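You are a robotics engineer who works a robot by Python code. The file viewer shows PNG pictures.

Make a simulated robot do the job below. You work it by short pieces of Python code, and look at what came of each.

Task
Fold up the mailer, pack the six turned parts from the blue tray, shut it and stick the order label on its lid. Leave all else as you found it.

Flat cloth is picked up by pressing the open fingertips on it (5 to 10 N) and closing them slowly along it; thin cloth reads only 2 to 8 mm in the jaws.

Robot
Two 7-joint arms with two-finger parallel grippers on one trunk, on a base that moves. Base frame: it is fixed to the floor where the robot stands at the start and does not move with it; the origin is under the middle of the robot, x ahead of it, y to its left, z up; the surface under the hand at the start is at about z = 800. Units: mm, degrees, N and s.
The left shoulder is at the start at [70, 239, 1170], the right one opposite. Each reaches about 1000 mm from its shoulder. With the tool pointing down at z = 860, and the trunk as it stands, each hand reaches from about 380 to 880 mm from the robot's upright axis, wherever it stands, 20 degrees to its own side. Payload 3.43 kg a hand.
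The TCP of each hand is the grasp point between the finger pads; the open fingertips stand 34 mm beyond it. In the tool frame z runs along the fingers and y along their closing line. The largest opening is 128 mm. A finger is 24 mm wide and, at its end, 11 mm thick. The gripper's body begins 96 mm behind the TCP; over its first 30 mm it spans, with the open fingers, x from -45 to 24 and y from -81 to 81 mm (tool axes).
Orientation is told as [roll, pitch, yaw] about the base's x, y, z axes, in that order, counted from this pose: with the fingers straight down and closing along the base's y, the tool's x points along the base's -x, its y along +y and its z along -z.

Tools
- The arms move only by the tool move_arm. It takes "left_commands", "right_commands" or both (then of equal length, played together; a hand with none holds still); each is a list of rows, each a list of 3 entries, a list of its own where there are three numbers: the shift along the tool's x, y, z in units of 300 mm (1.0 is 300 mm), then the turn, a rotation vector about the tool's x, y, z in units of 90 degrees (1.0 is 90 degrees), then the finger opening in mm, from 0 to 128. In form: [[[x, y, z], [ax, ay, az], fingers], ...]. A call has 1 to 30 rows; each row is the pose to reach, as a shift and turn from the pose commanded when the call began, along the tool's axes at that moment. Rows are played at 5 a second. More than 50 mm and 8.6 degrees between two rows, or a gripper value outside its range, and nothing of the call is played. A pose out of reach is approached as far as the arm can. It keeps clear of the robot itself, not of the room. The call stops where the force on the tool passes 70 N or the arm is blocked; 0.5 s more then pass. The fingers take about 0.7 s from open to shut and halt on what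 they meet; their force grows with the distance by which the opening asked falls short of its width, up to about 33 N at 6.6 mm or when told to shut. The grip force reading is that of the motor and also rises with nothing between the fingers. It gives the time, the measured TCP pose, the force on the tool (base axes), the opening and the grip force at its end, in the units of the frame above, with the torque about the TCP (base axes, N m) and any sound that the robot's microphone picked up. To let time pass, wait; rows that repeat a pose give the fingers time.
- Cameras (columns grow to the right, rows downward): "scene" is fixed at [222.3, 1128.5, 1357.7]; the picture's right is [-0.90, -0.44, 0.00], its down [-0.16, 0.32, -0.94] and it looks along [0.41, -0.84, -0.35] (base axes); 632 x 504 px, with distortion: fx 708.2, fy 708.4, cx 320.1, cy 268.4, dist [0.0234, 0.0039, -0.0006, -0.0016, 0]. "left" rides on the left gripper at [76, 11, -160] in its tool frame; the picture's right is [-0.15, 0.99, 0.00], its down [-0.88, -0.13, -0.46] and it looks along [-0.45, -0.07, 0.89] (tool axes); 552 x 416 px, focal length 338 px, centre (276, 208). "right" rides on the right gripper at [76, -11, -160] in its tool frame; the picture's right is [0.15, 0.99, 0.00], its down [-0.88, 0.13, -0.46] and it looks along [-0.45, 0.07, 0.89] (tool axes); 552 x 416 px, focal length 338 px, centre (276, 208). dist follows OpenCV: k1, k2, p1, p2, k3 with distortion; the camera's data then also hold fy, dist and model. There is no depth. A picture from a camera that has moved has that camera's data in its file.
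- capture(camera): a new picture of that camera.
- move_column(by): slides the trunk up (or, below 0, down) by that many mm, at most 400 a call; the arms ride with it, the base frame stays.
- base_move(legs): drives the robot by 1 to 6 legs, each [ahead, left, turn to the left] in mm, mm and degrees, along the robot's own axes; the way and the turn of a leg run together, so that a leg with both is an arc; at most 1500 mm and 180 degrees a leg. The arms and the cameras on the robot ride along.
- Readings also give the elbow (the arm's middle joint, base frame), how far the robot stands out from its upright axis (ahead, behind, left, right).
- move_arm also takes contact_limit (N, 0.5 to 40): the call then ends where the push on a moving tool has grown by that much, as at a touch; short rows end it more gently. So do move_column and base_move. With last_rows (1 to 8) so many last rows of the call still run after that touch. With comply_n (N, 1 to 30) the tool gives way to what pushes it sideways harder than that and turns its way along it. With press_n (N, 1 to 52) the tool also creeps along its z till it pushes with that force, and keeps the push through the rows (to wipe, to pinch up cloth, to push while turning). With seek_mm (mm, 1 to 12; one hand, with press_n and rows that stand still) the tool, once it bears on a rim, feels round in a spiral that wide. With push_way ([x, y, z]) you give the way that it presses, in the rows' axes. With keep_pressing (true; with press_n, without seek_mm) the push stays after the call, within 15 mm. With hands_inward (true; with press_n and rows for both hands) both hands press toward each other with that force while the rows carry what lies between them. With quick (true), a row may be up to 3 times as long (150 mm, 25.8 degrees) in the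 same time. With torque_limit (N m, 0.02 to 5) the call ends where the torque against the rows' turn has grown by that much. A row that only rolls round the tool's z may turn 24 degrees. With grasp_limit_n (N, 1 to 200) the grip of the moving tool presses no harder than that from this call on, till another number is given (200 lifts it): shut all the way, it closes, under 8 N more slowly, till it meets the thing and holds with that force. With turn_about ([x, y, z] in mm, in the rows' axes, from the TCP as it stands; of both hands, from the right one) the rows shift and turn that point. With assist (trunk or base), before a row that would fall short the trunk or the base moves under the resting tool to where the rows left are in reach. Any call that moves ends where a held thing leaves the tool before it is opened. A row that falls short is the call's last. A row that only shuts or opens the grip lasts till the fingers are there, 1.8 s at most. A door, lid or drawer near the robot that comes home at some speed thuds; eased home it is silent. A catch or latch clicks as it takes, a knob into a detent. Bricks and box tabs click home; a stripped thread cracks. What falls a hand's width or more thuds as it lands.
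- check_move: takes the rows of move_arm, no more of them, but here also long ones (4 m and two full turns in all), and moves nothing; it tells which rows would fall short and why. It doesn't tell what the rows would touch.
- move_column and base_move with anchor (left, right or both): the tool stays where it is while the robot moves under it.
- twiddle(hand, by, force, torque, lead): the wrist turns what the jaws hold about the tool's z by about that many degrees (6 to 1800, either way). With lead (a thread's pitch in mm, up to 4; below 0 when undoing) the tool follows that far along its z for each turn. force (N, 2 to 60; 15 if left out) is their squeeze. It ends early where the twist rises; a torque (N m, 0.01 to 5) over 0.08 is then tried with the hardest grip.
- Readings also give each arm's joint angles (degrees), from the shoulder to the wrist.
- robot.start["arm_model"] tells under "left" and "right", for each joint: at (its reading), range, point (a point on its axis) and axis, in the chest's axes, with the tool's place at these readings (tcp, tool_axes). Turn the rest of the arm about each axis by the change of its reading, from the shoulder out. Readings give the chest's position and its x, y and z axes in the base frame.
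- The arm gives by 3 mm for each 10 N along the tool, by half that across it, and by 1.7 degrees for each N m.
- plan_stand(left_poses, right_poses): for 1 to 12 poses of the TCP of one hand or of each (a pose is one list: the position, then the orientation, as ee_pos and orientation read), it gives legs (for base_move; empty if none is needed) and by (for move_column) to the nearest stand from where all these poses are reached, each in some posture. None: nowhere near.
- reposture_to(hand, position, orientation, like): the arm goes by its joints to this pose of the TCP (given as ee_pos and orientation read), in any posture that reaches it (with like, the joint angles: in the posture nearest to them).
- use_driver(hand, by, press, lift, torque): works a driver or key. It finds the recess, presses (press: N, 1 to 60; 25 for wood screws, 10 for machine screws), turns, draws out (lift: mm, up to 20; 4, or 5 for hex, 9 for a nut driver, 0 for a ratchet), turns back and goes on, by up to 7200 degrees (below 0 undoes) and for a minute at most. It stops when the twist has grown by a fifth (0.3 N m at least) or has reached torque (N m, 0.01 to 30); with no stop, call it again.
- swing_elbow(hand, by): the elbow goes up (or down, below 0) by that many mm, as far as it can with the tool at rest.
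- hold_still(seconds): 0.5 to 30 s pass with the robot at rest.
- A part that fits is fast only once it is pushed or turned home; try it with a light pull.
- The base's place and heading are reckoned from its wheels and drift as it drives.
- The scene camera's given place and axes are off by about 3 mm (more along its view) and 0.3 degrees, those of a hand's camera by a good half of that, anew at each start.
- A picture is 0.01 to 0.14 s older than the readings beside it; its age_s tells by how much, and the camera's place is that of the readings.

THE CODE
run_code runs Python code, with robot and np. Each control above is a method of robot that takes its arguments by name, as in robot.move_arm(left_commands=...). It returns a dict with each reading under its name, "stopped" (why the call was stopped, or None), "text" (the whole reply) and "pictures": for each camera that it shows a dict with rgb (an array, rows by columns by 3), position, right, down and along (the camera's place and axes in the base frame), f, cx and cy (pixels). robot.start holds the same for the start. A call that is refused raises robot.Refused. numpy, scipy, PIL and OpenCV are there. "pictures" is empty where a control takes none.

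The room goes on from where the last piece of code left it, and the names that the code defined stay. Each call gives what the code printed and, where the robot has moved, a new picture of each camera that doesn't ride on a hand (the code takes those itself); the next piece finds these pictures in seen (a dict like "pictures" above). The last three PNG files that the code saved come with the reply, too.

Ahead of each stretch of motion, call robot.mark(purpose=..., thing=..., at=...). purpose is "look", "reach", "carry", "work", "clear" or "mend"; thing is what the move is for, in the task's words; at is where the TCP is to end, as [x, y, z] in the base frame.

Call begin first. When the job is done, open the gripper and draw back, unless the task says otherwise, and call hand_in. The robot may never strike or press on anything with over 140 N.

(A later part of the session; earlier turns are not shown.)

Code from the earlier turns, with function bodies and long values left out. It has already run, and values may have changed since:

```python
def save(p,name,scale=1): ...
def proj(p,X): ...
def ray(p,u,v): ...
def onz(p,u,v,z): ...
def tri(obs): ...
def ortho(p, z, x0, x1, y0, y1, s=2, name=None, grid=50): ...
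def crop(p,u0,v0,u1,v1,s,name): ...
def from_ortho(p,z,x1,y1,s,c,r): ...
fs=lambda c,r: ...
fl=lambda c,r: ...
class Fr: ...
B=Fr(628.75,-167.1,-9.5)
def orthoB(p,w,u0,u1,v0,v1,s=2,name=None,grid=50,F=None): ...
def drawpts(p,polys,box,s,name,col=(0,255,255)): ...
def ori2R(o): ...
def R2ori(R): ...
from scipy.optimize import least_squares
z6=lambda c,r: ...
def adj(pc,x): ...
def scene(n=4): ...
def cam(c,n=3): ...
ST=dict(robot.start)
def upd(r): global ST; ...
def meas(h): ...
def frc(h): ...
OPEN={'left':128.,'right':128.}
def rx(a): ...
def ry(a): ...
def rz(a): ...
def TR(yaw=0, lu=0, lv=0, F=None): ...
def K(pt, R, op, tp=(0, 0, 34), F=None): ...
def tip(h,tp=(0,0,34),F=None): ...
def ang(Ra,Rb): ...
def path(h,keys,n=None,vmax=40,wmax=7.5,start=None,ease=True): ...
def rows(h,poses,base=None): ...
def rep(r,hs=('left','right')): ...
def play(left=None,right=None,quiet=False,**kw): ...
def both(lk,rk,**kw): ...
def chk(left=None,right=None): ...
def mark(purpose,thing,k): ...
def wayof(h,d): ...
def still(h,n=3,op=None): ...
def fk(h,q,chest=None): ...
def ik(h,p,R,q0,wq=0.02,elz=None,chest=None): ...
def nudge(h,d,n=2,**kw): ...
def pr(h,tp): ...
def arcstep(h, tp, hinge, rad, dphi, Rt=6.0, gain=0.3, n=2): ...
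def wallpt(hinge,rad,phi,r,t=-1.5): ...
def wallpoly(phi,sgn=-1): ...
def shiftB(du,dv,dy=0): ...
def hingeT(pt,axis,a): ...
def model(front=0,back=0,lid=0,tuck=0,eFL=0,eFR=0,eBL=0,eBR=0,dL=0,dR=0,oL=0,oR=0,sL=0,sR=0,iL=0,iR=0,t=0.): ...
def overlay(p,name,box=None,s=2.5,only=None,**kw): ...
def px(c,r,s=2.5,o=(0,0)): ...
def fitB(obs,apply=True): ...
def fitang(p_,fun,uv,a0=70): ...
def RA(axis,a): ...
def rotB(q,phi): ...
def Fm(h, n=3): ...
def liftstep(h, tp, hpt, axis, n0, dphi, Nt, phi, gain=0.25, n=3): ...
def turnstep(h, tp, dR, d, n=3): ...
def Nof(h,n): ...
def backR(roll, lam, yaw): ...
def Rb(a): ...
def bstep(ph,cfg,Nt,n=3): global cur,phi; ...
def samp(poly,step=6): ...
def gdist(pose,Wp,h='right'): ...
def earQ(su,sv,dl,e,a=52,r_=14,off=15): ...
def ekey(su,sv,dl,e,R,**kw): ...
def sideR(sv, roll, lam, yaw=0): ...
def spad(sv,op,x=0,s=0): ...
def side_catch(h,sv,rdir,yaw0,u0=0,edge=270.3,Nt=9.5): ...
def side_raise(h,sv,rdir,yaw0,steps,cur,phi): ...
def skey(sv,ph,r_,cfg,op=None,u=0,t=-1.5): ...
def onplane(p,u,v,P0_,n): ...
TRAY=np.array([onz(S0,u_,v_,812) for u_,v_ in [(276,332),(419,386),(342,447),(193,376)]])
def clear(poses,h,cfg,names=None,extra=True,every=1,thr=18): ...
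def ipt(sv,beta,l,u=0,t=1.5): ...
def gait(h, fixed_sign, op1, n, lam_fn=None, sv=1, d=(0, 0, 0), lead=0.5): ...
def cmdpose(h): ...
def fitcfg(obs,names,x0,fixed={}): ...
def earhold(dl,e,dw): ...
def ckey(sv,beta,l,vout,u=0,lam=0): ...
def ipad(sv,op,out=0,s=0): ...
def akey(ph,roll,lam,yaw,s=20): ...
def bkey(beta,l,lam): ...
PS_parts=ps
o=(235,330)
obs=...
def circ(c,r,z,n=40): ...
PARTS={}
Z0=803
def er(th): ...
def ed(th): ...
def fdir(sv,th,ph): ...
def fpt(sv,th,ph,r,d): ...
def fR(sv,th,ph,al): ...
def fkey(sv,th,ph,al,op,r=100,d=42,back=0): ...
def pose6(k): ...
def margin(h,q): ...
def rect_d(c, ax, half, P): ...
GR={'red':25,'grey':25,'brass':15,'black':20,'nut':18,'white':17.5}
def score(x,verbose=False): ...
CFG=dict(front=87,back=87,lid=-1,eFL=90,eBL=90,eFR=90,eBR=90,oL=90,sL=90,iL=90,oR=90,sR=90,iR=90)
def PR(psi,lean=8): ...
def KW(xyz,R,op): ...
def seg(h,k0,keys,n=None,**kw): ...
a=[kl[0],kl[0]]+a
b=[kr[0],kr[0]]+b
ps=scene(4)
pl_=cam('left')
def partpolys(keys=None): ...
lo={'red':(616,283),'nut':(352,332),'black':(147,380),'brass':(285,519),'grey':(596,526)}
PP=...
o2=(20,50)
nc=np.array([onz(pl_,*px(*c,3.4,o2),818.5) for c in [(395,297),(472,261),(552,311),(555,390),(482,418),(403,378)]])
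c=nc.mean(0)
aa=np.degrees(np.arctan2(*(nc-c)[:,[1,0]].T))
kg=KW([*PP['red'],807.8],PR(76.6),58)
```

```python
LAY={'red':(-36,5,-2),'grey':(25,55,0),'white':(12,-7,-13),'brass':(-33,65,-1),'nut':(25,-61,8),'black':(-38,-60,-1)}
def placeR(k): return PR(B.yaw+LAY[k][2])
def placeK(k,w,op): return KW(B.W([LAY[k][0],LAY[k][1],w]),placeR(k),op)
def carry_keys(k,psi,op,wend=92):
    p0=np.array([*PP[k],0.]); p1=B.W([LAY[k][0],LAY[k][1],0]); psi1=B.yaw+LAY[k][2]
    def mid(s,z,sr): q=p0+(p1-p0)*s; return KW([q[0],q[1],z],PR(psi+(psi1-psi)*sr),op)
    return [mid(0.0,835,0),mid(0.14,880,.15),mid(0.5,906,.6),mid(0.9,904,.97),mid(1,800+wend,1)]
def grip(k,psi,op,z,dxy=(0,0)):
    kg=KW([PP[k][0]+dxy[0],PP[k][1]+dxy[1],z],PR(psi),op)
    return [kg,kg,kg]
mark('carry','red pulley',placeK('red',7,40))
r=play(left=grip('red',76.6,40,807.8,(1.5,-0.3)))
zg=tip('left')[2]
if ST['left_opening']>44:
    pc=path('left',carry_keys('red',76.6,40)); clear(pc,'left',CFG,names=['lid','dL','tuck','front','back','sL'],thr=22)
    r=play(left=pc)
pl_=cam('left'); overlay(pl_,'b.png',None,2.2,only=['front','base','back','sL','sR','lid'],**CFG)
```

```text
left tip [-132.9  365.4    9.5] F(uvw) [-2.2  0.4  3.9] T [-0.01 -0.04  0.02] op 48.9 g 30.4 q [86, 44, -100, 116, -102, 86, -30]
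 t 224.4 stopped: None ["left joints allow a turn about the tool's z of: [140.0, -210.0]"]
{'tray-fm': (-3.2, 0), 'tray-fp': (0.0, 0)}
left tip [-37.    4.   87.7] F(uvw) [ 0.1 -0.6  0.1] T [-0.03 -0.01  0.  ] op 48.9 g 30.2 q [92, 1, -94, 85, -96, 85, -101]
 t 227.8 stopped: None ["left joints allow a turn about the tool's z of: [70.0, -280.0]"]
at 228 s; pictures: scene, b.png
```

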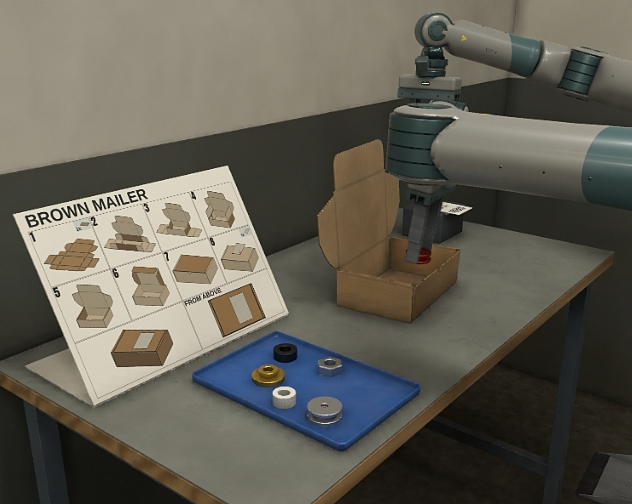

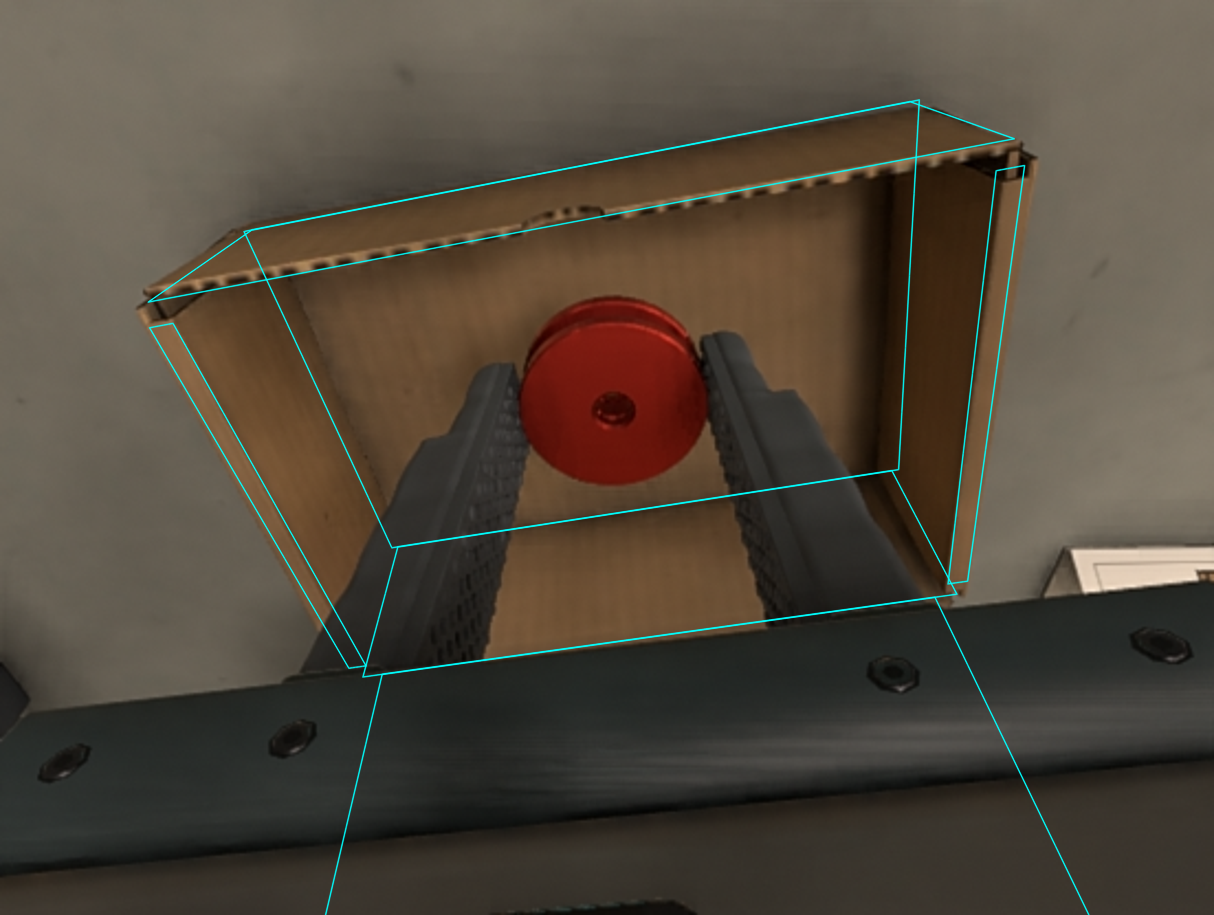

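```python
PL_box=pl_
PSI={'red':76.6,'grey':20,'white':0,'brass':0,'nut':1,'black':0}
OPP={'red':58,'grey':62,'white':47,'brass':42,'nut':48,'black':52}
def setdown(k,w,op):
    ps_=path('left',[placeK(k,w+12,op),placeK(k,w,op)],vmax=30)
    return play(left=ps_)
def next_keys(k,k2,op,zend=850):
    p0=B.W([LAY[k][0],LAY[k][1],0]); p1=np.array([*PP[k2],0.]); psi0=B.yaw+LAY[k][2]; psi1=PSI[k2]
    def mid(s,z,sr,o_): q=p0+(p1-p0)*s; return KW([q[0],q[1],z],PR(psi0+(psi1-psi0)*sr),o_)
    return [mid(0,840,0,op),mid(0.02,888,0,op),mid(0.14,902,.1,op),mid(.5,900,.55,OPP[k2]),mid(.9,880,.95,OPP[k2]),mid(1,zend,1,OPP[k2])]
def release_and_go(k,k2,op):
    p,R=meas('left'); k0=(p+[0,0,0.5],R,float(op))
    ps_=[k0,k0]+path('left',next_keys(k,k2,op),start=k0)
    clear(ps_,'left',CFG,names=['lid','dL','tuck','front','back','sL','sR'],thr=12,extra=False)
    return play(left=ps_)
r=setdown('red',8.0,40)
```

```text
left tip [-37.3   7.1   9.4] F(uvw) [0.  1.1 0.4] T [-0.03 -0.02  0.01] op 48.9 g 30.8 q [86, 1, -98, 83, -102, 80, -101]
 t 229.2 stopped: None ["left joints allow a turn about the tool's z of: [70.0, -290.0]"]
at 229 s; pictures: scene
```

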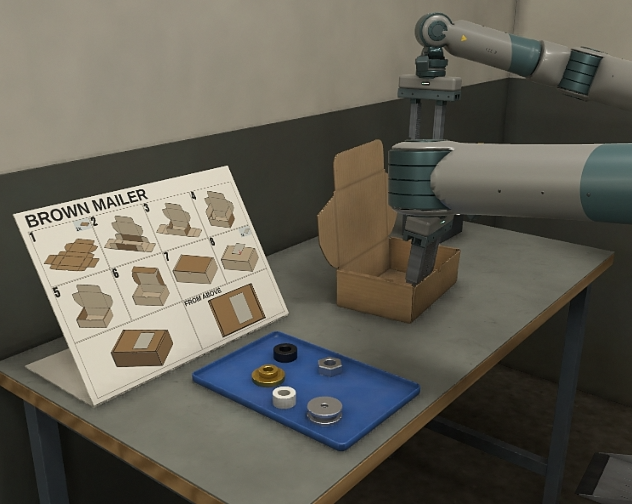

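```python
PSI['grey']=-4
mark('reach','grey pulley',KW([*PP['grey'],808],PR(PSI['grey']),62))
r=release_and_go('red','grey',57)
pl_=cam('left')
TOP={'red':821,'grey':821,'brass':820.6,'nut':818.5,'black':817,'white':821}
def pp(keys): return [circ(PP[k],GR[k],TOP[k]) for k in keys]
drawpts(pl_,pp(['grey','white','brass','nut','black']),(0,0,552,416),2.2,'b.png')
ps=scene(4); overlay(ps,'a.png',(280,110,550,330),3.5,**CFG); PS_box=ps
```

```text
{}
left tip [-88.1 470.5  52. ] F(uvw) [-0.3 -0.5  0.4] T [-0.04  0.02  0.01] op 61.0 g 0.0 q [88, 60, -96, 111, -100, 78, -132]
 t 233.5 stopped: None ["left joints allow a turn about the tool's z of: [40.0, -300.0]"]
at 233 s; pictures: scene, b.png, a.png
```

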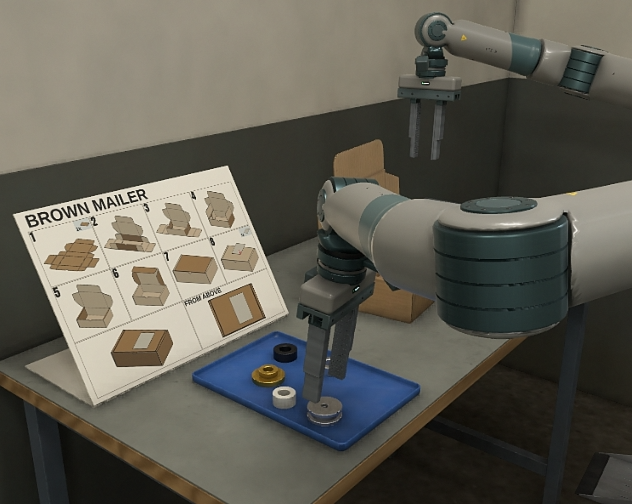

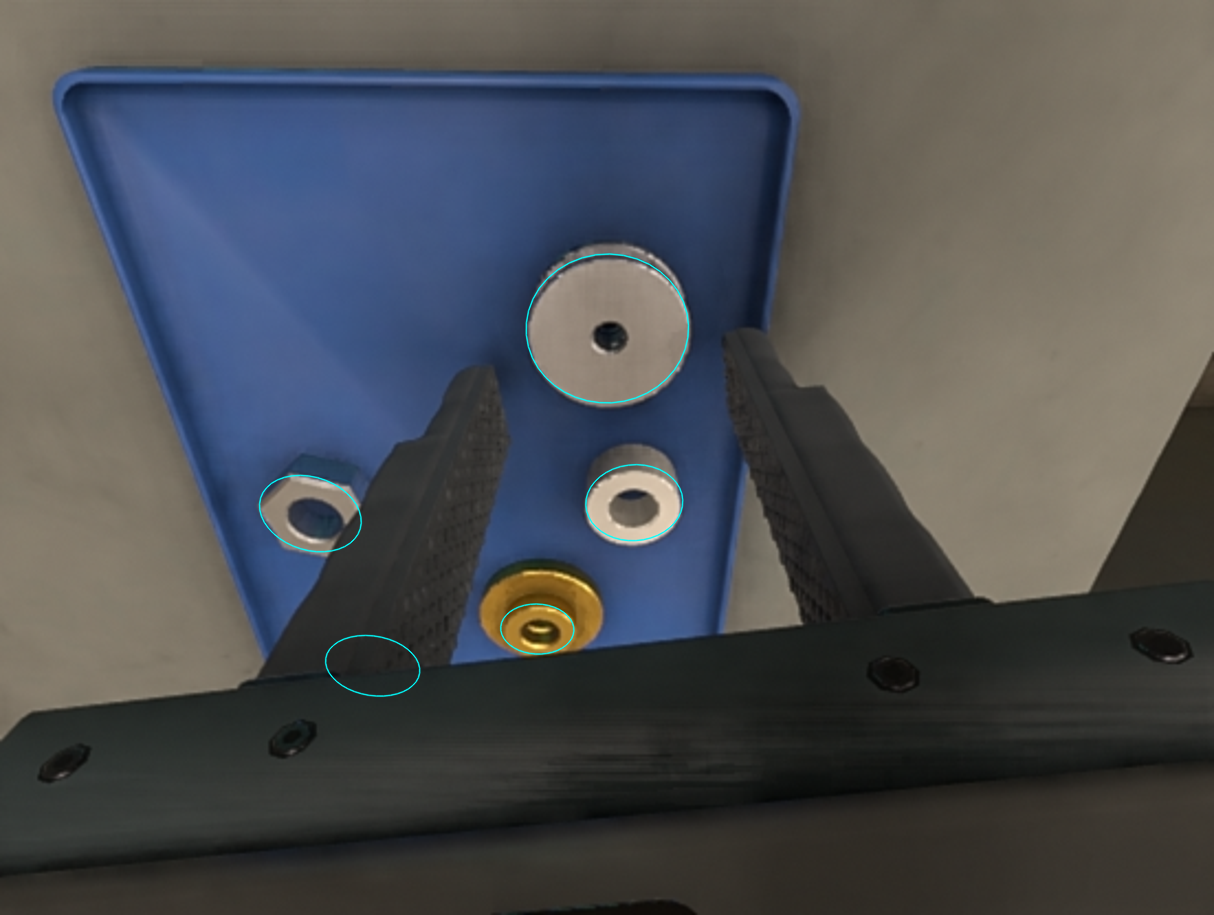

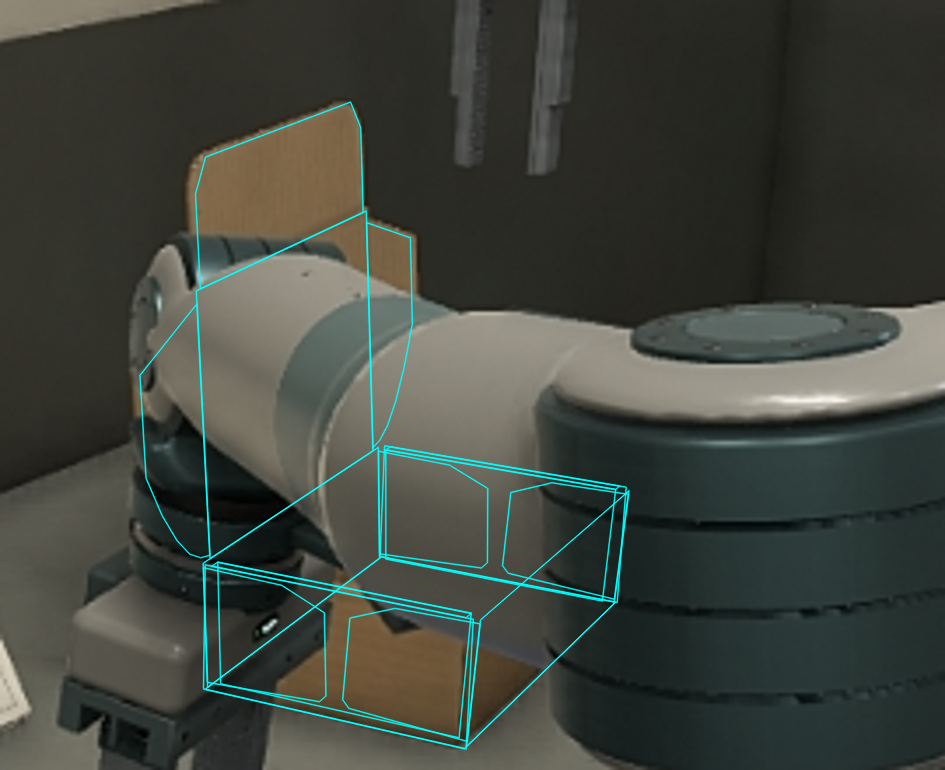

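```python
def pick(k,z,opc):
    kg=KW([*PP[k],z],PR(PSI[k]),OPP[k]); kc=(kg[0],kg[1],float(opc))
    mark('reach',NAMES[k],kg)
    r=play(left=path('left',[kg],vmax=22)+[kc,kc,kc])
    return tip('left')[2]
def carry(k,opc,w):
    mark('carry',NAMES[k],placeK(k,w,opc))
    ks=carry_keys(k,PSI[k],opc,88)+[placeK(k,45,opc),placeK(k,w+8,opc)]
    pc=path('left',ks)+[placeK(k,w,opc)]
    clear(pc,'left',CFG,names=['lid','dL','tuck','front','back','sL','sR'],thr=14,extra=False)
    return play(left=pc)
NAMES={'red':'red pulley','grey':'grey pulley','white':'white bush','brass':'brass flanged bush','nut':'steel hex nut','black':'black ring'}
PP['grey']=(589.6,348.5); PP['white']=(658.2,343.3); PP['brass']=(714.0,292.2)
zg=pick('grey',807.8,40)
if ST['left_opening']>45:
    r=carry('grey',40,zg-1.5)
save(cam('left'),'b.png',2)
```

```text
left tip [-90.2 471.8   6.3] F(uvw) [-0.3 -0.  -0.5] T [ 0.   -0.01 -0.04] op 48.0 g 32.8 q [83, 59, -97, 110, -104, 74, -131]
 t 235.5 stopped: None ["left joints allow a turn about the tool's z of: [40.0, -310.0]"]
{}
left tip [26.9 53.2  5.4] F(uvw) [-0.  -1.2  1.8] T [-0.08  0.   -0.01] op 48.0 g 32.8 q [83, 4, -96, 74, -103, 79, -112]
 t 239.1 stopped: None ["left joints allow a turn about the tool's z of: [60.0, -310.0]"]
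at 239 s; pictures: scene, b.png
```

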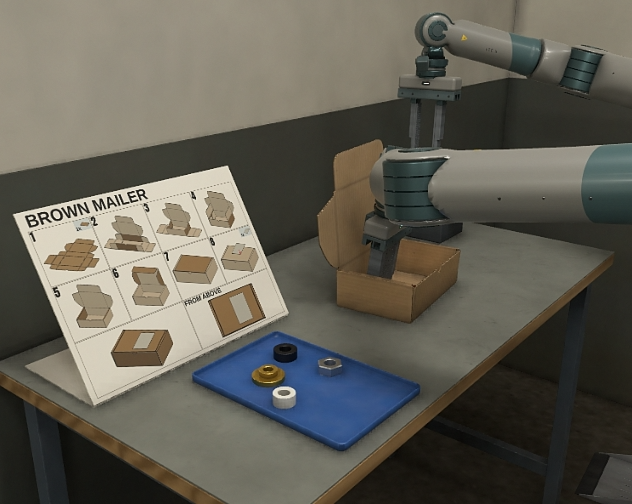

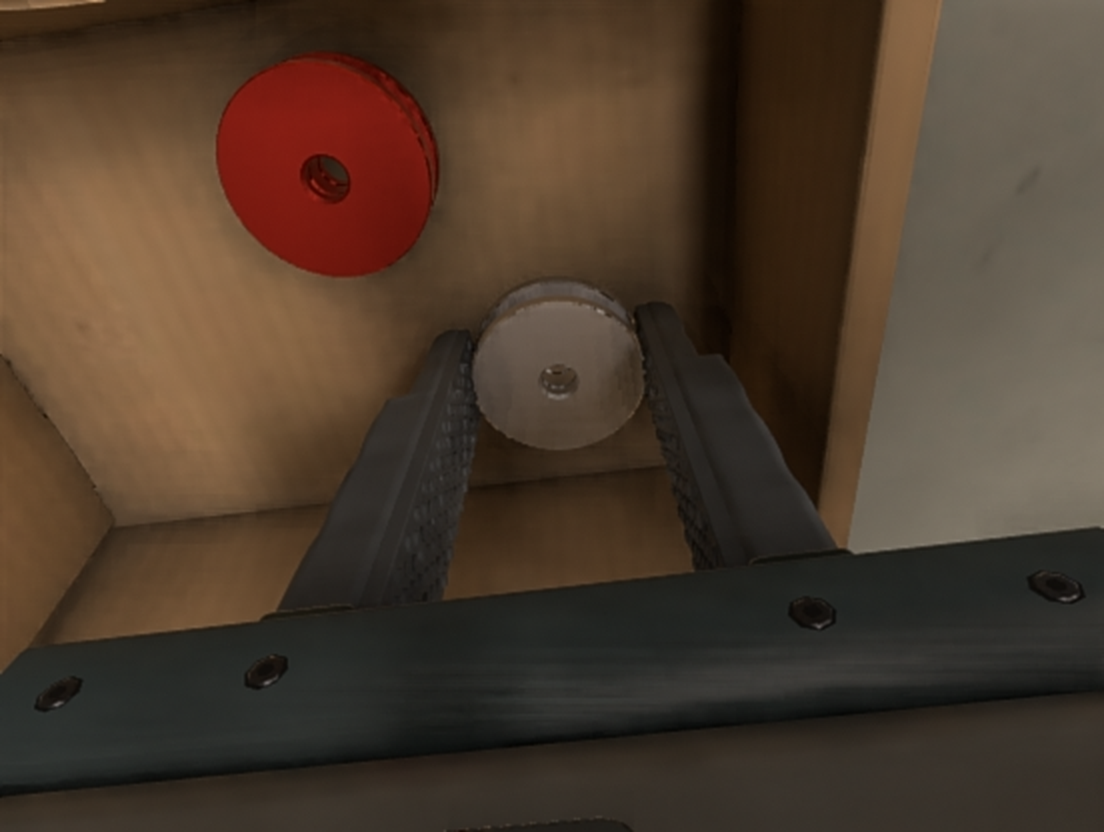

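```python
PSI['white']=-14; OPP['white']=43
mark('reach',NAMES['white'],KW([*PP['white'],808],PR(PSI['white']),43))
r=release_and_go('grey','white',56)
drawpts(cam('left'),pp(['white','brass','nut','black']),(0,0,552,416),2,'a.png')
zg=pick('white',808.3,26)
if ST['left_opening']>30 and frc('left')[2]<8:
    r=carry('white',26,zg-1.5)
save(cam('left'),'b.png',2)
```

```text
{'sL-fp': (9.5, 2)}
left tip [-21.5 471.2  49.8] F(uvw) [ 0.9 -0.  -0.6] T [0.01 0.02 0.  ] op 42.6 g 0.0 q [87, 53, -93, 97, -97, 77, -149]
 t 243.2 stopped: None ["left joints allow a turn about the tool's z of: [20.0, -320.0]"]
left tip [-20.9 472.3   8.5] F(uvw) [ 0.2 -0.2 -0.3] T [ 0.02 -0.04 -0.02] op 32.4 g 32.4 q [83, 52, -95, 95, -99, 73, -150]
 t 245.2 stopped: None ["left joints allow a turn about the tool's z of: [20.0, -320.0]"]
{}
left tip [13.8 -8.1  7.4] F(uvw) [ 2.2  0.9 10.4] T [ 0.03 -0.02 -0.06] op 32.4 g 32.1 q [84, -3, -97, 71, -101, 77, -121]
 t 249.1 stopped: None ["left joints allow a turn about the tool's z of: [50.0, -320.0]"]
at 249 s; pictures: scene, a.png, b.png
```

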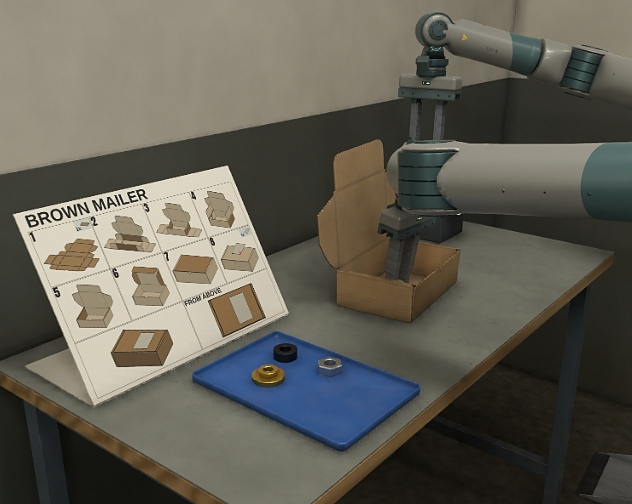

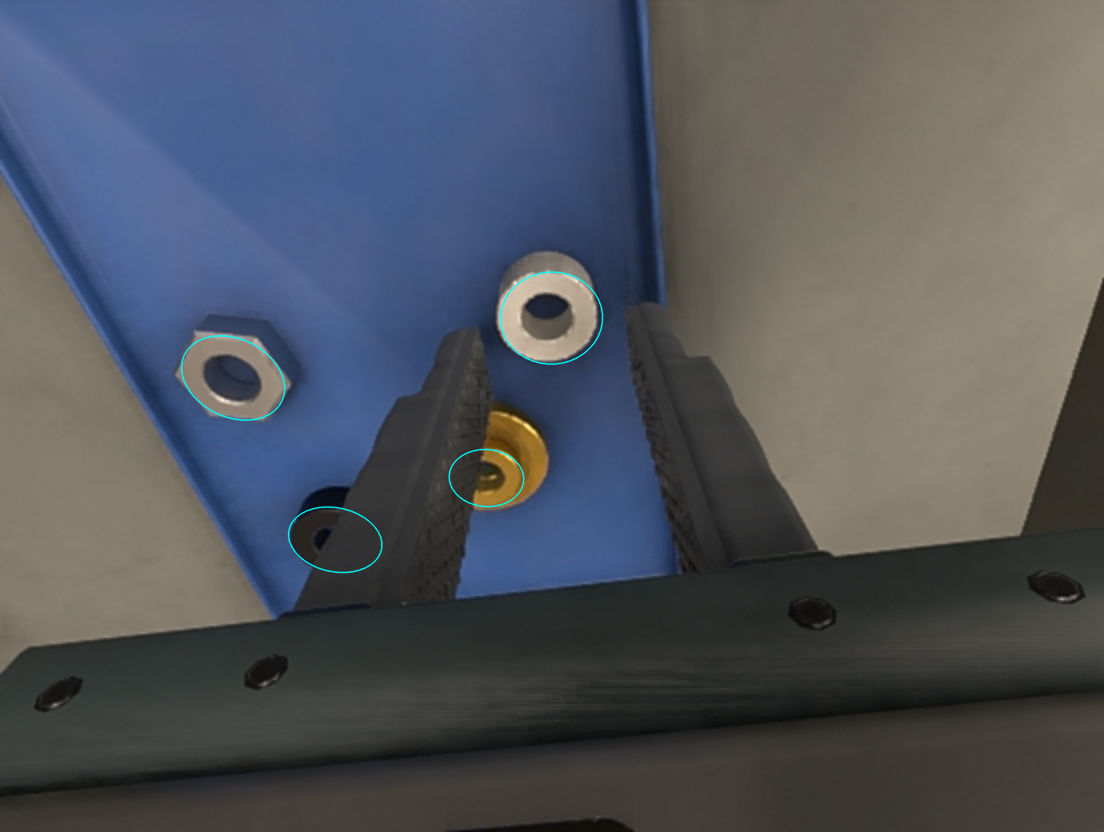

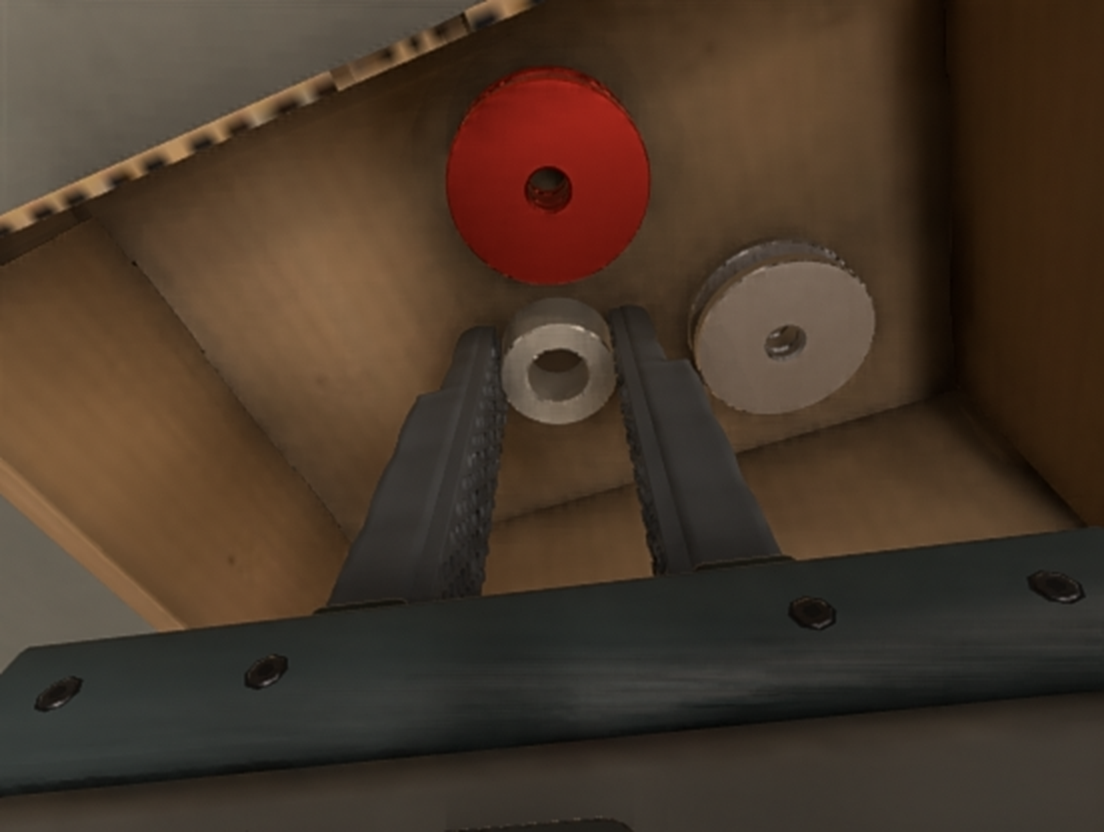

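```python
PSI['brass']=-5; OPP['brass']=42; PP['brass']=(713.6,292.0)
mark('reach',NAMES['brass'],KW([*PP['brass'],813.5],PR(PSI['brass']),42))
r=release_and_go('white','brass',41)
drawpts(cam('left'),pp(['brass','nut','black']),(0,0,552,416),2,'a.png')
zg=pick('brass',813.6,21)
if 26<ST['left_opening']<33 and frc('left')[2]<8:
    r=carry('brass',21,zg-1.0)
save(cam('left'),'b.png',2)
```

```text
{}
left tip [ 37.7 425.8  54.2] F(uvw) [ 0.7  0.1 -0.7] T [ 0.03 -0.02 -0.02] op 41.6 g 0.0 q [87, 43, -93, 86, -97, 79, -141]
 t 252.9 stopped: None ["left joints allow a turn about the tool's z of: [30.0, -310.0]"]
left tip [ 36.5 421.1  14.9] F(uvw) [ 0.3 -1.6  7. ] T [-0.07  0.08 -0.03] op 29.1 g 33.1 q [84, 42, -95, 85, -99, 75, -140]
 t 254.5 stopped: None ["left joints allow a turn about the tool's z of: [30.0, -320.0]"]
{}
left tip [-31.4  64.2  13.6] F(uvw) [-0.3 -0.6  0.6] T [ 0.02  0.01 -0.01] op 29.1 g 32.9 q [85, 8, -96, 89, -103, 81, -102]
 t 257.8 stopped: None ["left joints allow a turn about the tool's z of: [70.0, -290.0]"]
at 258 s; pictures: scene, a.png, b.png
```

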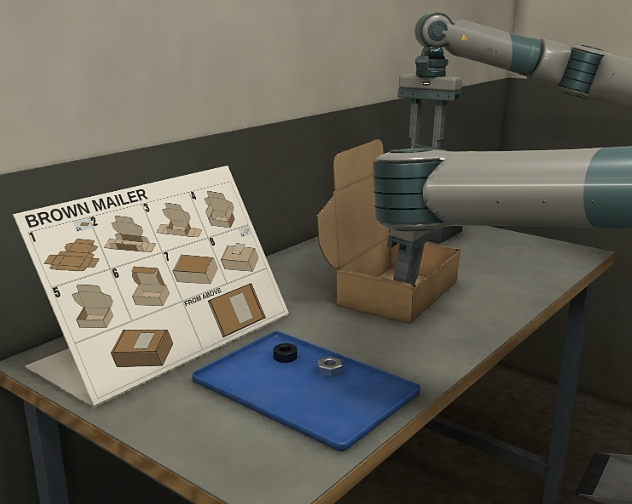

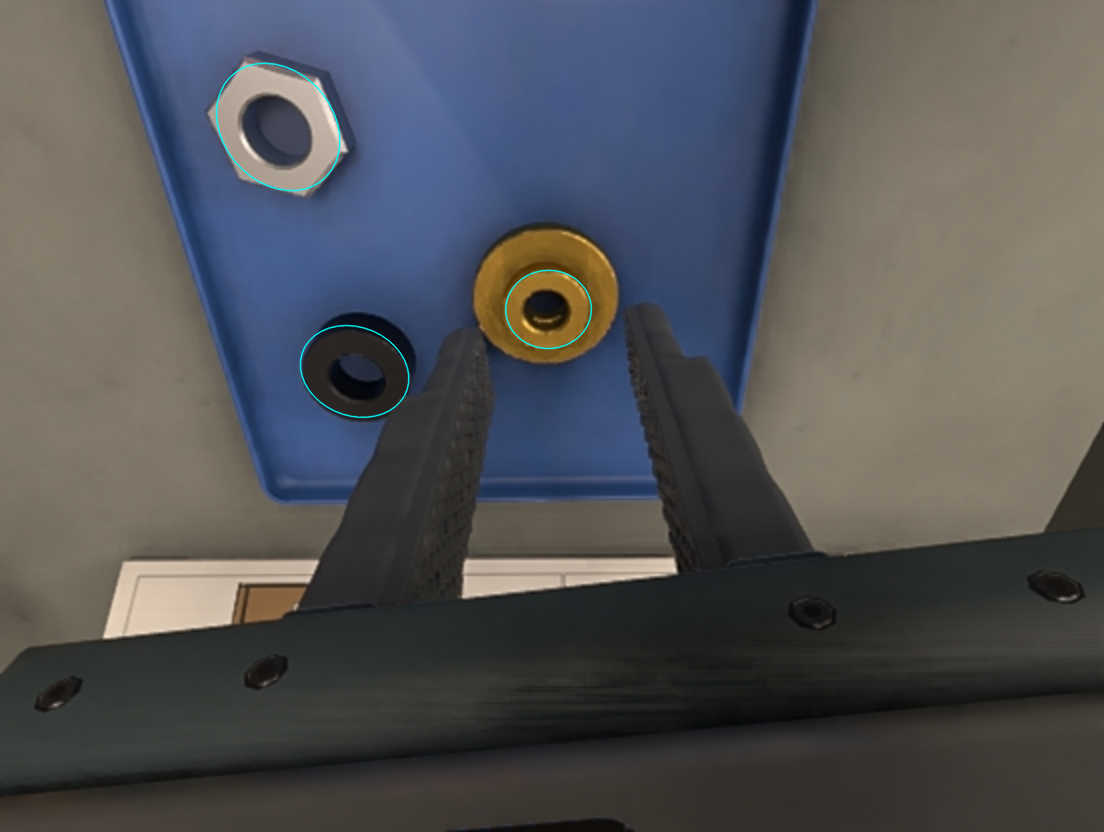

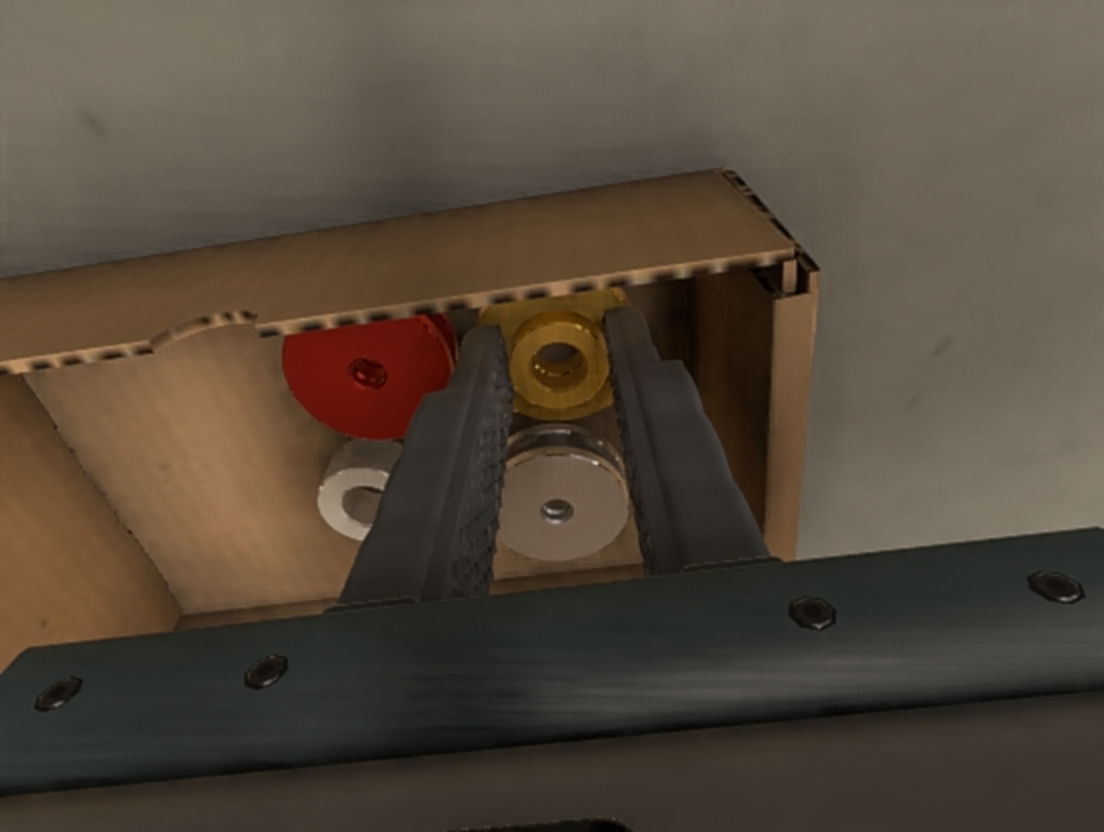

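```python
PSI['nut']=61; OPP['nut']=48; PP['black']=(723.5,215.5)
mark('reach',NAMES['nut'],KW([*PP['nut'],808],PR(PSI['nut']),48))
r=release_and_go('brass','nut',38)
drawpts(cam('left'),pp(['nut','black']),(0,0,552,416),2,'a.png')
zg=pick('nut',808.0,28)
if 32<ST['left_opening']<40 and frc('left')[2]<9:
    r=carry('nut',28,zg-1.0)
save(cam('left'),'b.png',2)
```

```text
{'sL-fp': (7.4, 2)}
left tip [-32.3 352.6  55.9] F(uvw) [ 0.3 -0.1 -0.6] T [ 0.01  0.   -0.01] op 48.4 g 0.1 q [89, 38, -96, 100, -99, 88, -56]
 t 261.7 stopped: None ["left joints allow a turn about the tool's z of: [110.0, -230.0]"]
left tip [-34.2 352.4   5.1] F(uvw) [-0.4 -0.4  2.9] T [-0.03 -0.03  0.03] op 35.8 g 32.6 q [85, 37, -97, 98, -102, 85, -56]
 t 263.9 stopped: None ["left joints allow a turn about the tool's z of: [110.0, -240.0]"]
{'sR-fm': (13.9, 15)}
left tip [ 24.7 -60.6   7.5] F(uvw) [-0.4  0.2 -1.6] T [ 0.03 -0.01 -0.03] op 35.8 g 32.6 q [84, -13, -96, 56, -100, 80, -105]
 t 267.9 stopped: None ["left joints allow a turn about the tool's z of: [60.0, -290.0]"]
at 268 s; pictures: scene, a.png, b.png
```

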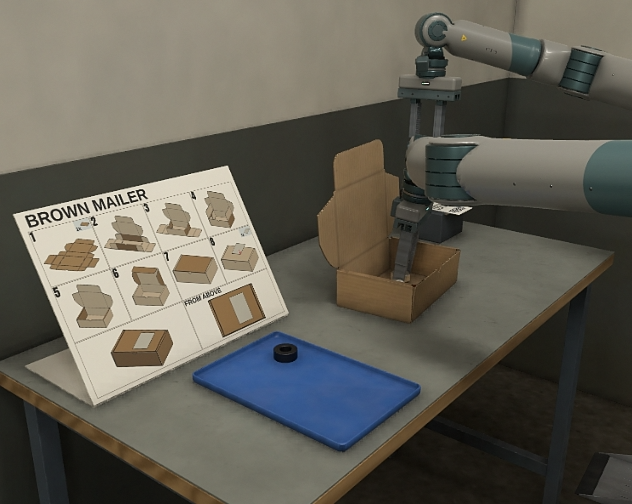

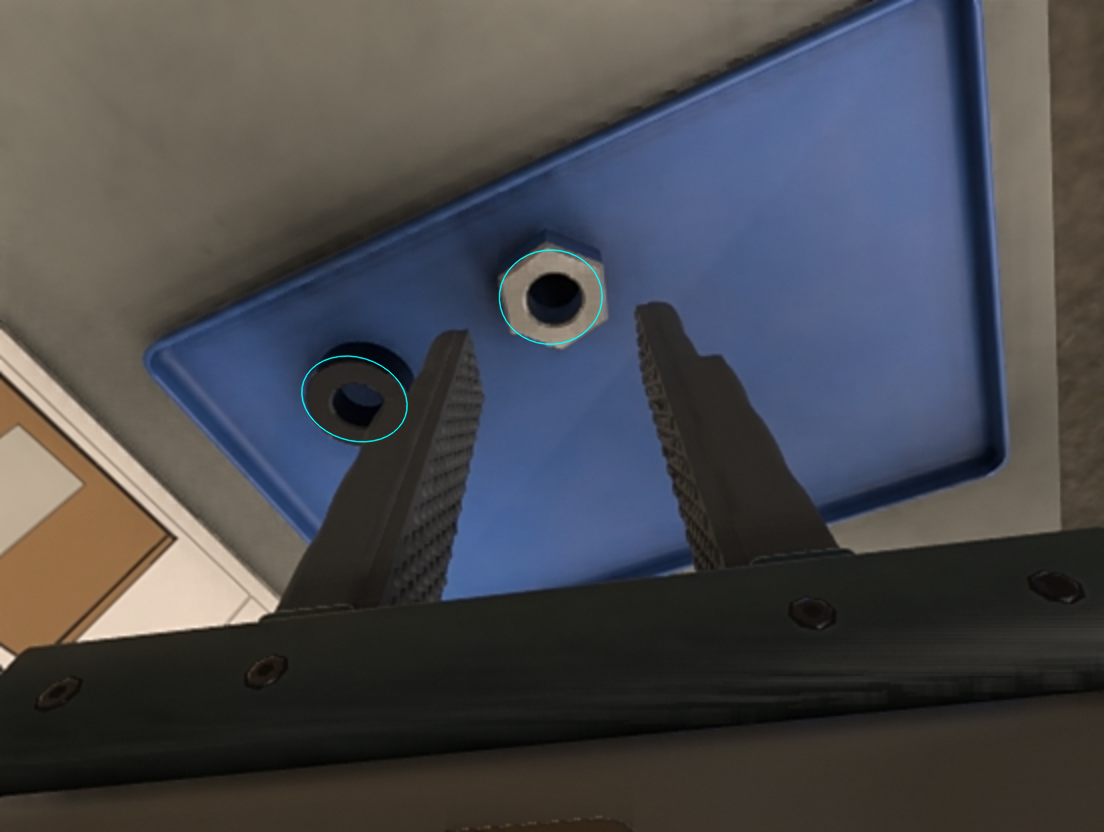

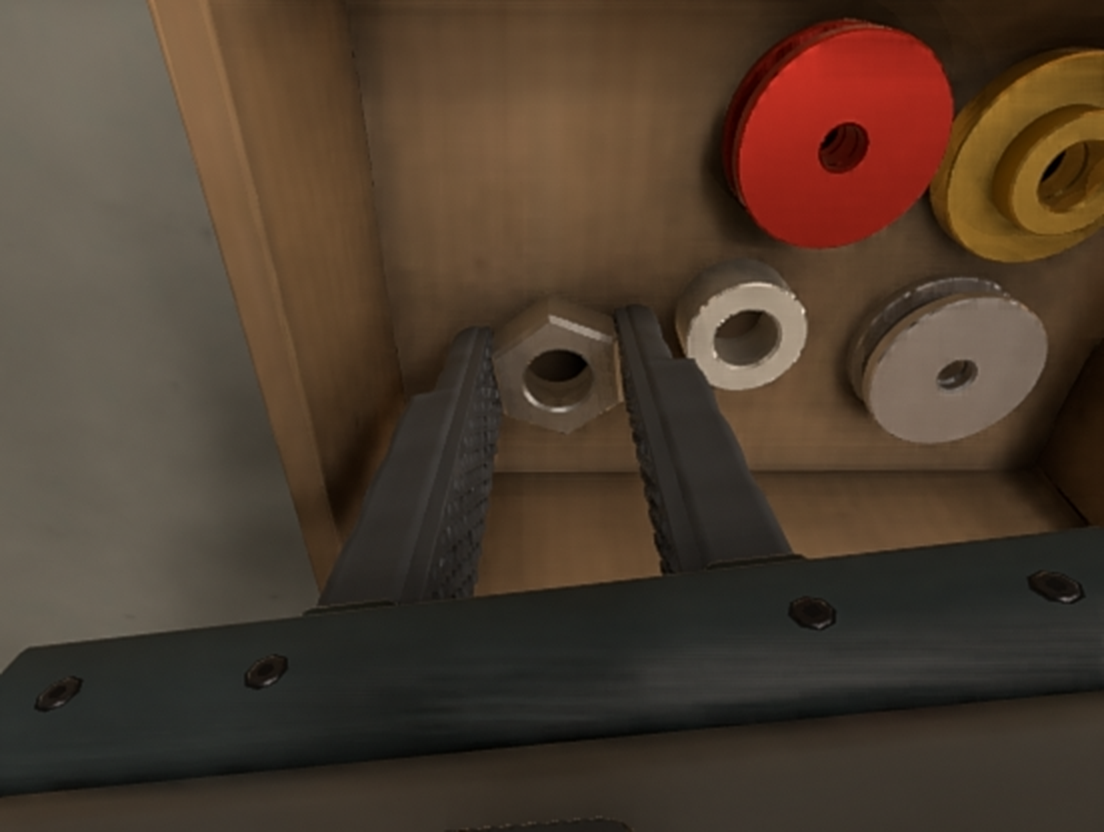

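```python
def release_and_go(k,k2,op,dz=0):
    p,R=meas('left'); k0=(p+[0,0,dz+0.3],R,float(op))
    pre=[(p+[0,0,dz],R,OPEN['left'])] if dz else []
    ps_=pre+[k0,k0]+path('left',next_keys(k,k2,op),start=k0)
    clear(ps_,'left',CFG,names=['lid','dL','tuck','front','back','sL','sR'],thr=12,extra=False)
    return play(left=ps_)
PSI['black']=-5; OPP['black']=50; PP['black']=(723.8,215.6)
mark('reach',NAMES['black'],KW([*PP['black'],808],PR(PSI['black']),50))
r=release_and_go('nut','black',44,-2.8)
drawpts(cam('left'),pp(['black']),(0,0,552,416),2,'a.png')
zg=pick('black',808.3,31)
if 35<ST['left_opening']<43 and frc('left')[2]<9:
    r=carry('black',31,zg-1.3)
save(cam('left'),'b.png',2)
```

```text
{'sR-fm': (6.3, 3)}
left tip [ 46.6 350.1  49.4] F(uvw) [0.1 0.  0.1] T [ 0.03 -0.01 -0.01] op 49.7 g 0.0 q [87, 36, -94, 86, -98, 79, -133]
 t 272.5 stopped: None ["left joints allow a turn about the tool's z of: [30.0, -310.0]"]
left tip [ 54.9 345.9   4.9] F(uvw) [ 0.9  0.5 -0.7] T [ 0.   -0.01 -0.03] op 39.1 g 28.1 q [84, 34, -94, 83, -100, 76, -134]
 t 274.2 stopped: None ["left joints allow a turn about the tool's z of: [30.0, -310.0]"]
{}
left tip [-36.5 -63.1   7.7] F(uvw) [-1.  -1.4 -1.3] T [-0.02  0.02 -0.02] op 39.1 g 28.0 q [84, -9, -97, 72, -102, 80, -102]
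 t 278.0 stopped: None ["left joints allow a turn about the tool's z of: [70.0, -300.0]"]
at 278 s; pictures: scene, a.png, b.png
```

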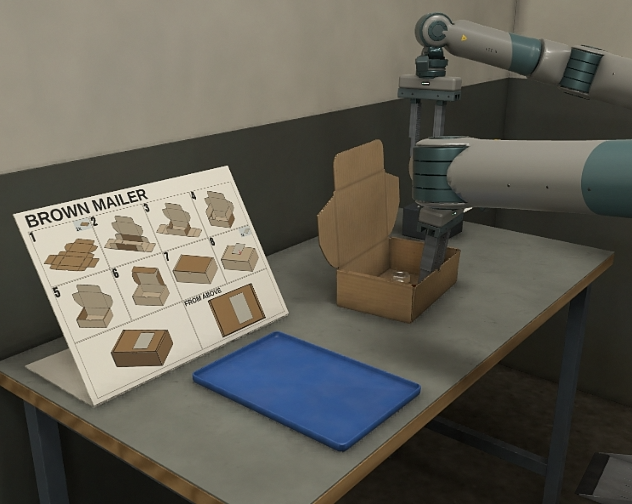

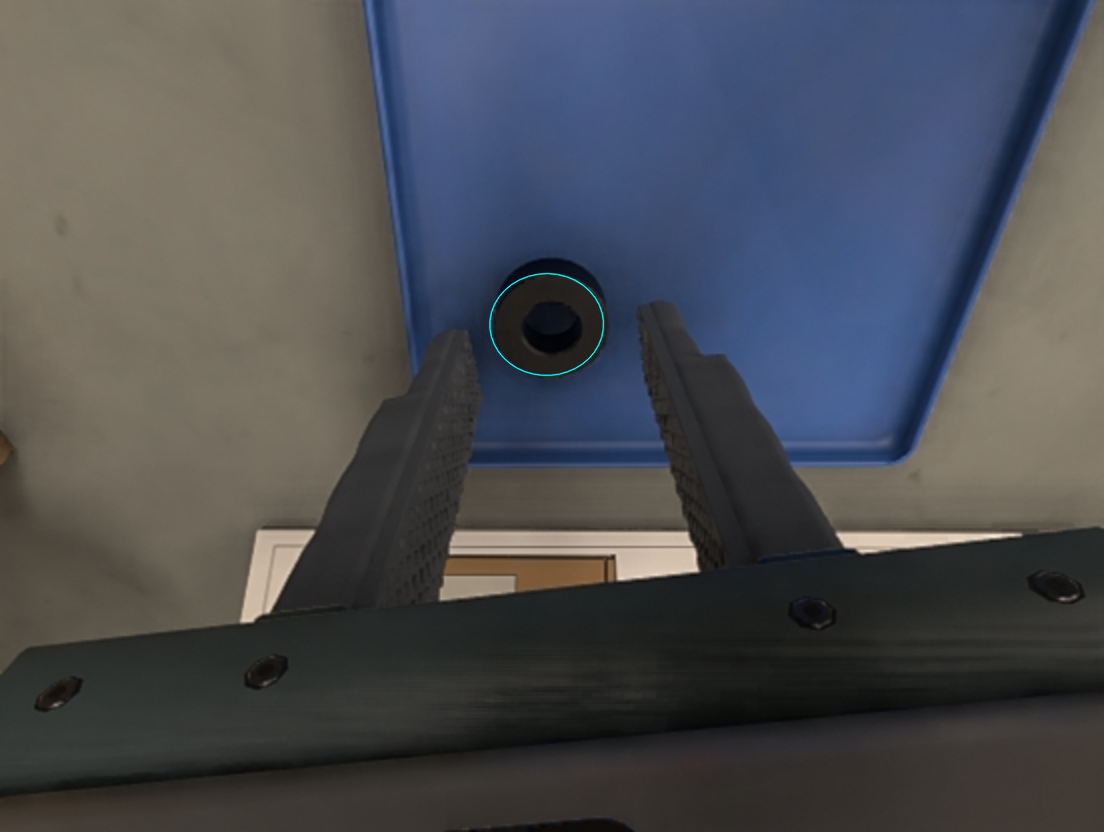

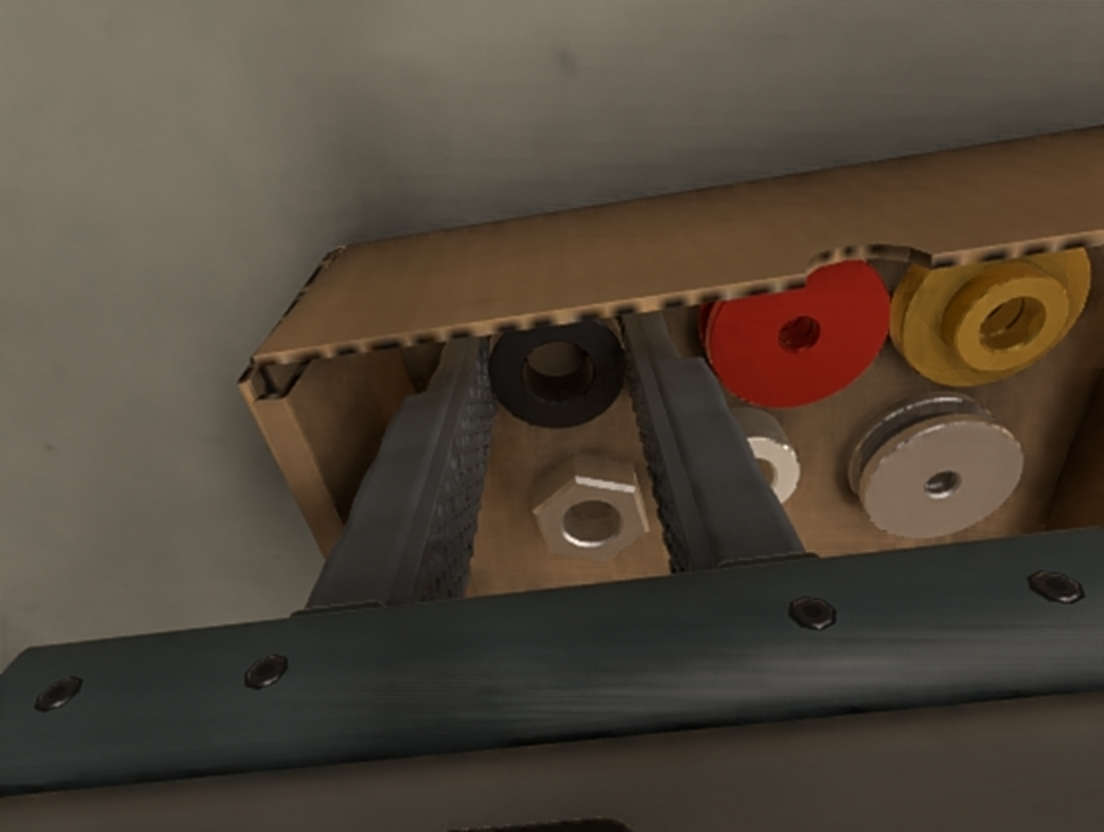

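```python
p,R=meas('left'); k0=(p+[0,0,-2.7],R,47.)
ks=[placeK('black',40,47),K((-36,-55,92),PR(B.yaw),44),K((-30,0,135),PR(B.yaw+5),40)]
ps_=[(p+[0,0,-3],R,31.),k0,k0]+path('left',ks,start=k0)
clear(ps_,'left',CFG,names=['lid','dL','tuck','front','back','sL','sR'],thr=12,extra=False)
mark('clear','black ring',ks[-1])
r=play(left=ps_)
pl_=cam('left'); PL2=pl_; ps=scene(6); PS2=ps
save(pl_,'b.png',2.4); crop(ps,305,130,475,330,6,'a.png')
```

```text
{'sR-fm': (4.9, 2)}
left tip [-29.1   3.5 132.3] F(uvw) [-0.4 -1.   0.3] T [-0.01  0.01  0.04] op 40.1 g 0.0 q [94, 0, -91, 82, -94, 88, -96]
 t 280.4 stopped: None ["left joints allow a turn about the tool's z of: [70.0, -270.0]"]
at 280 s; pictures: scene, b.png, a.png
```

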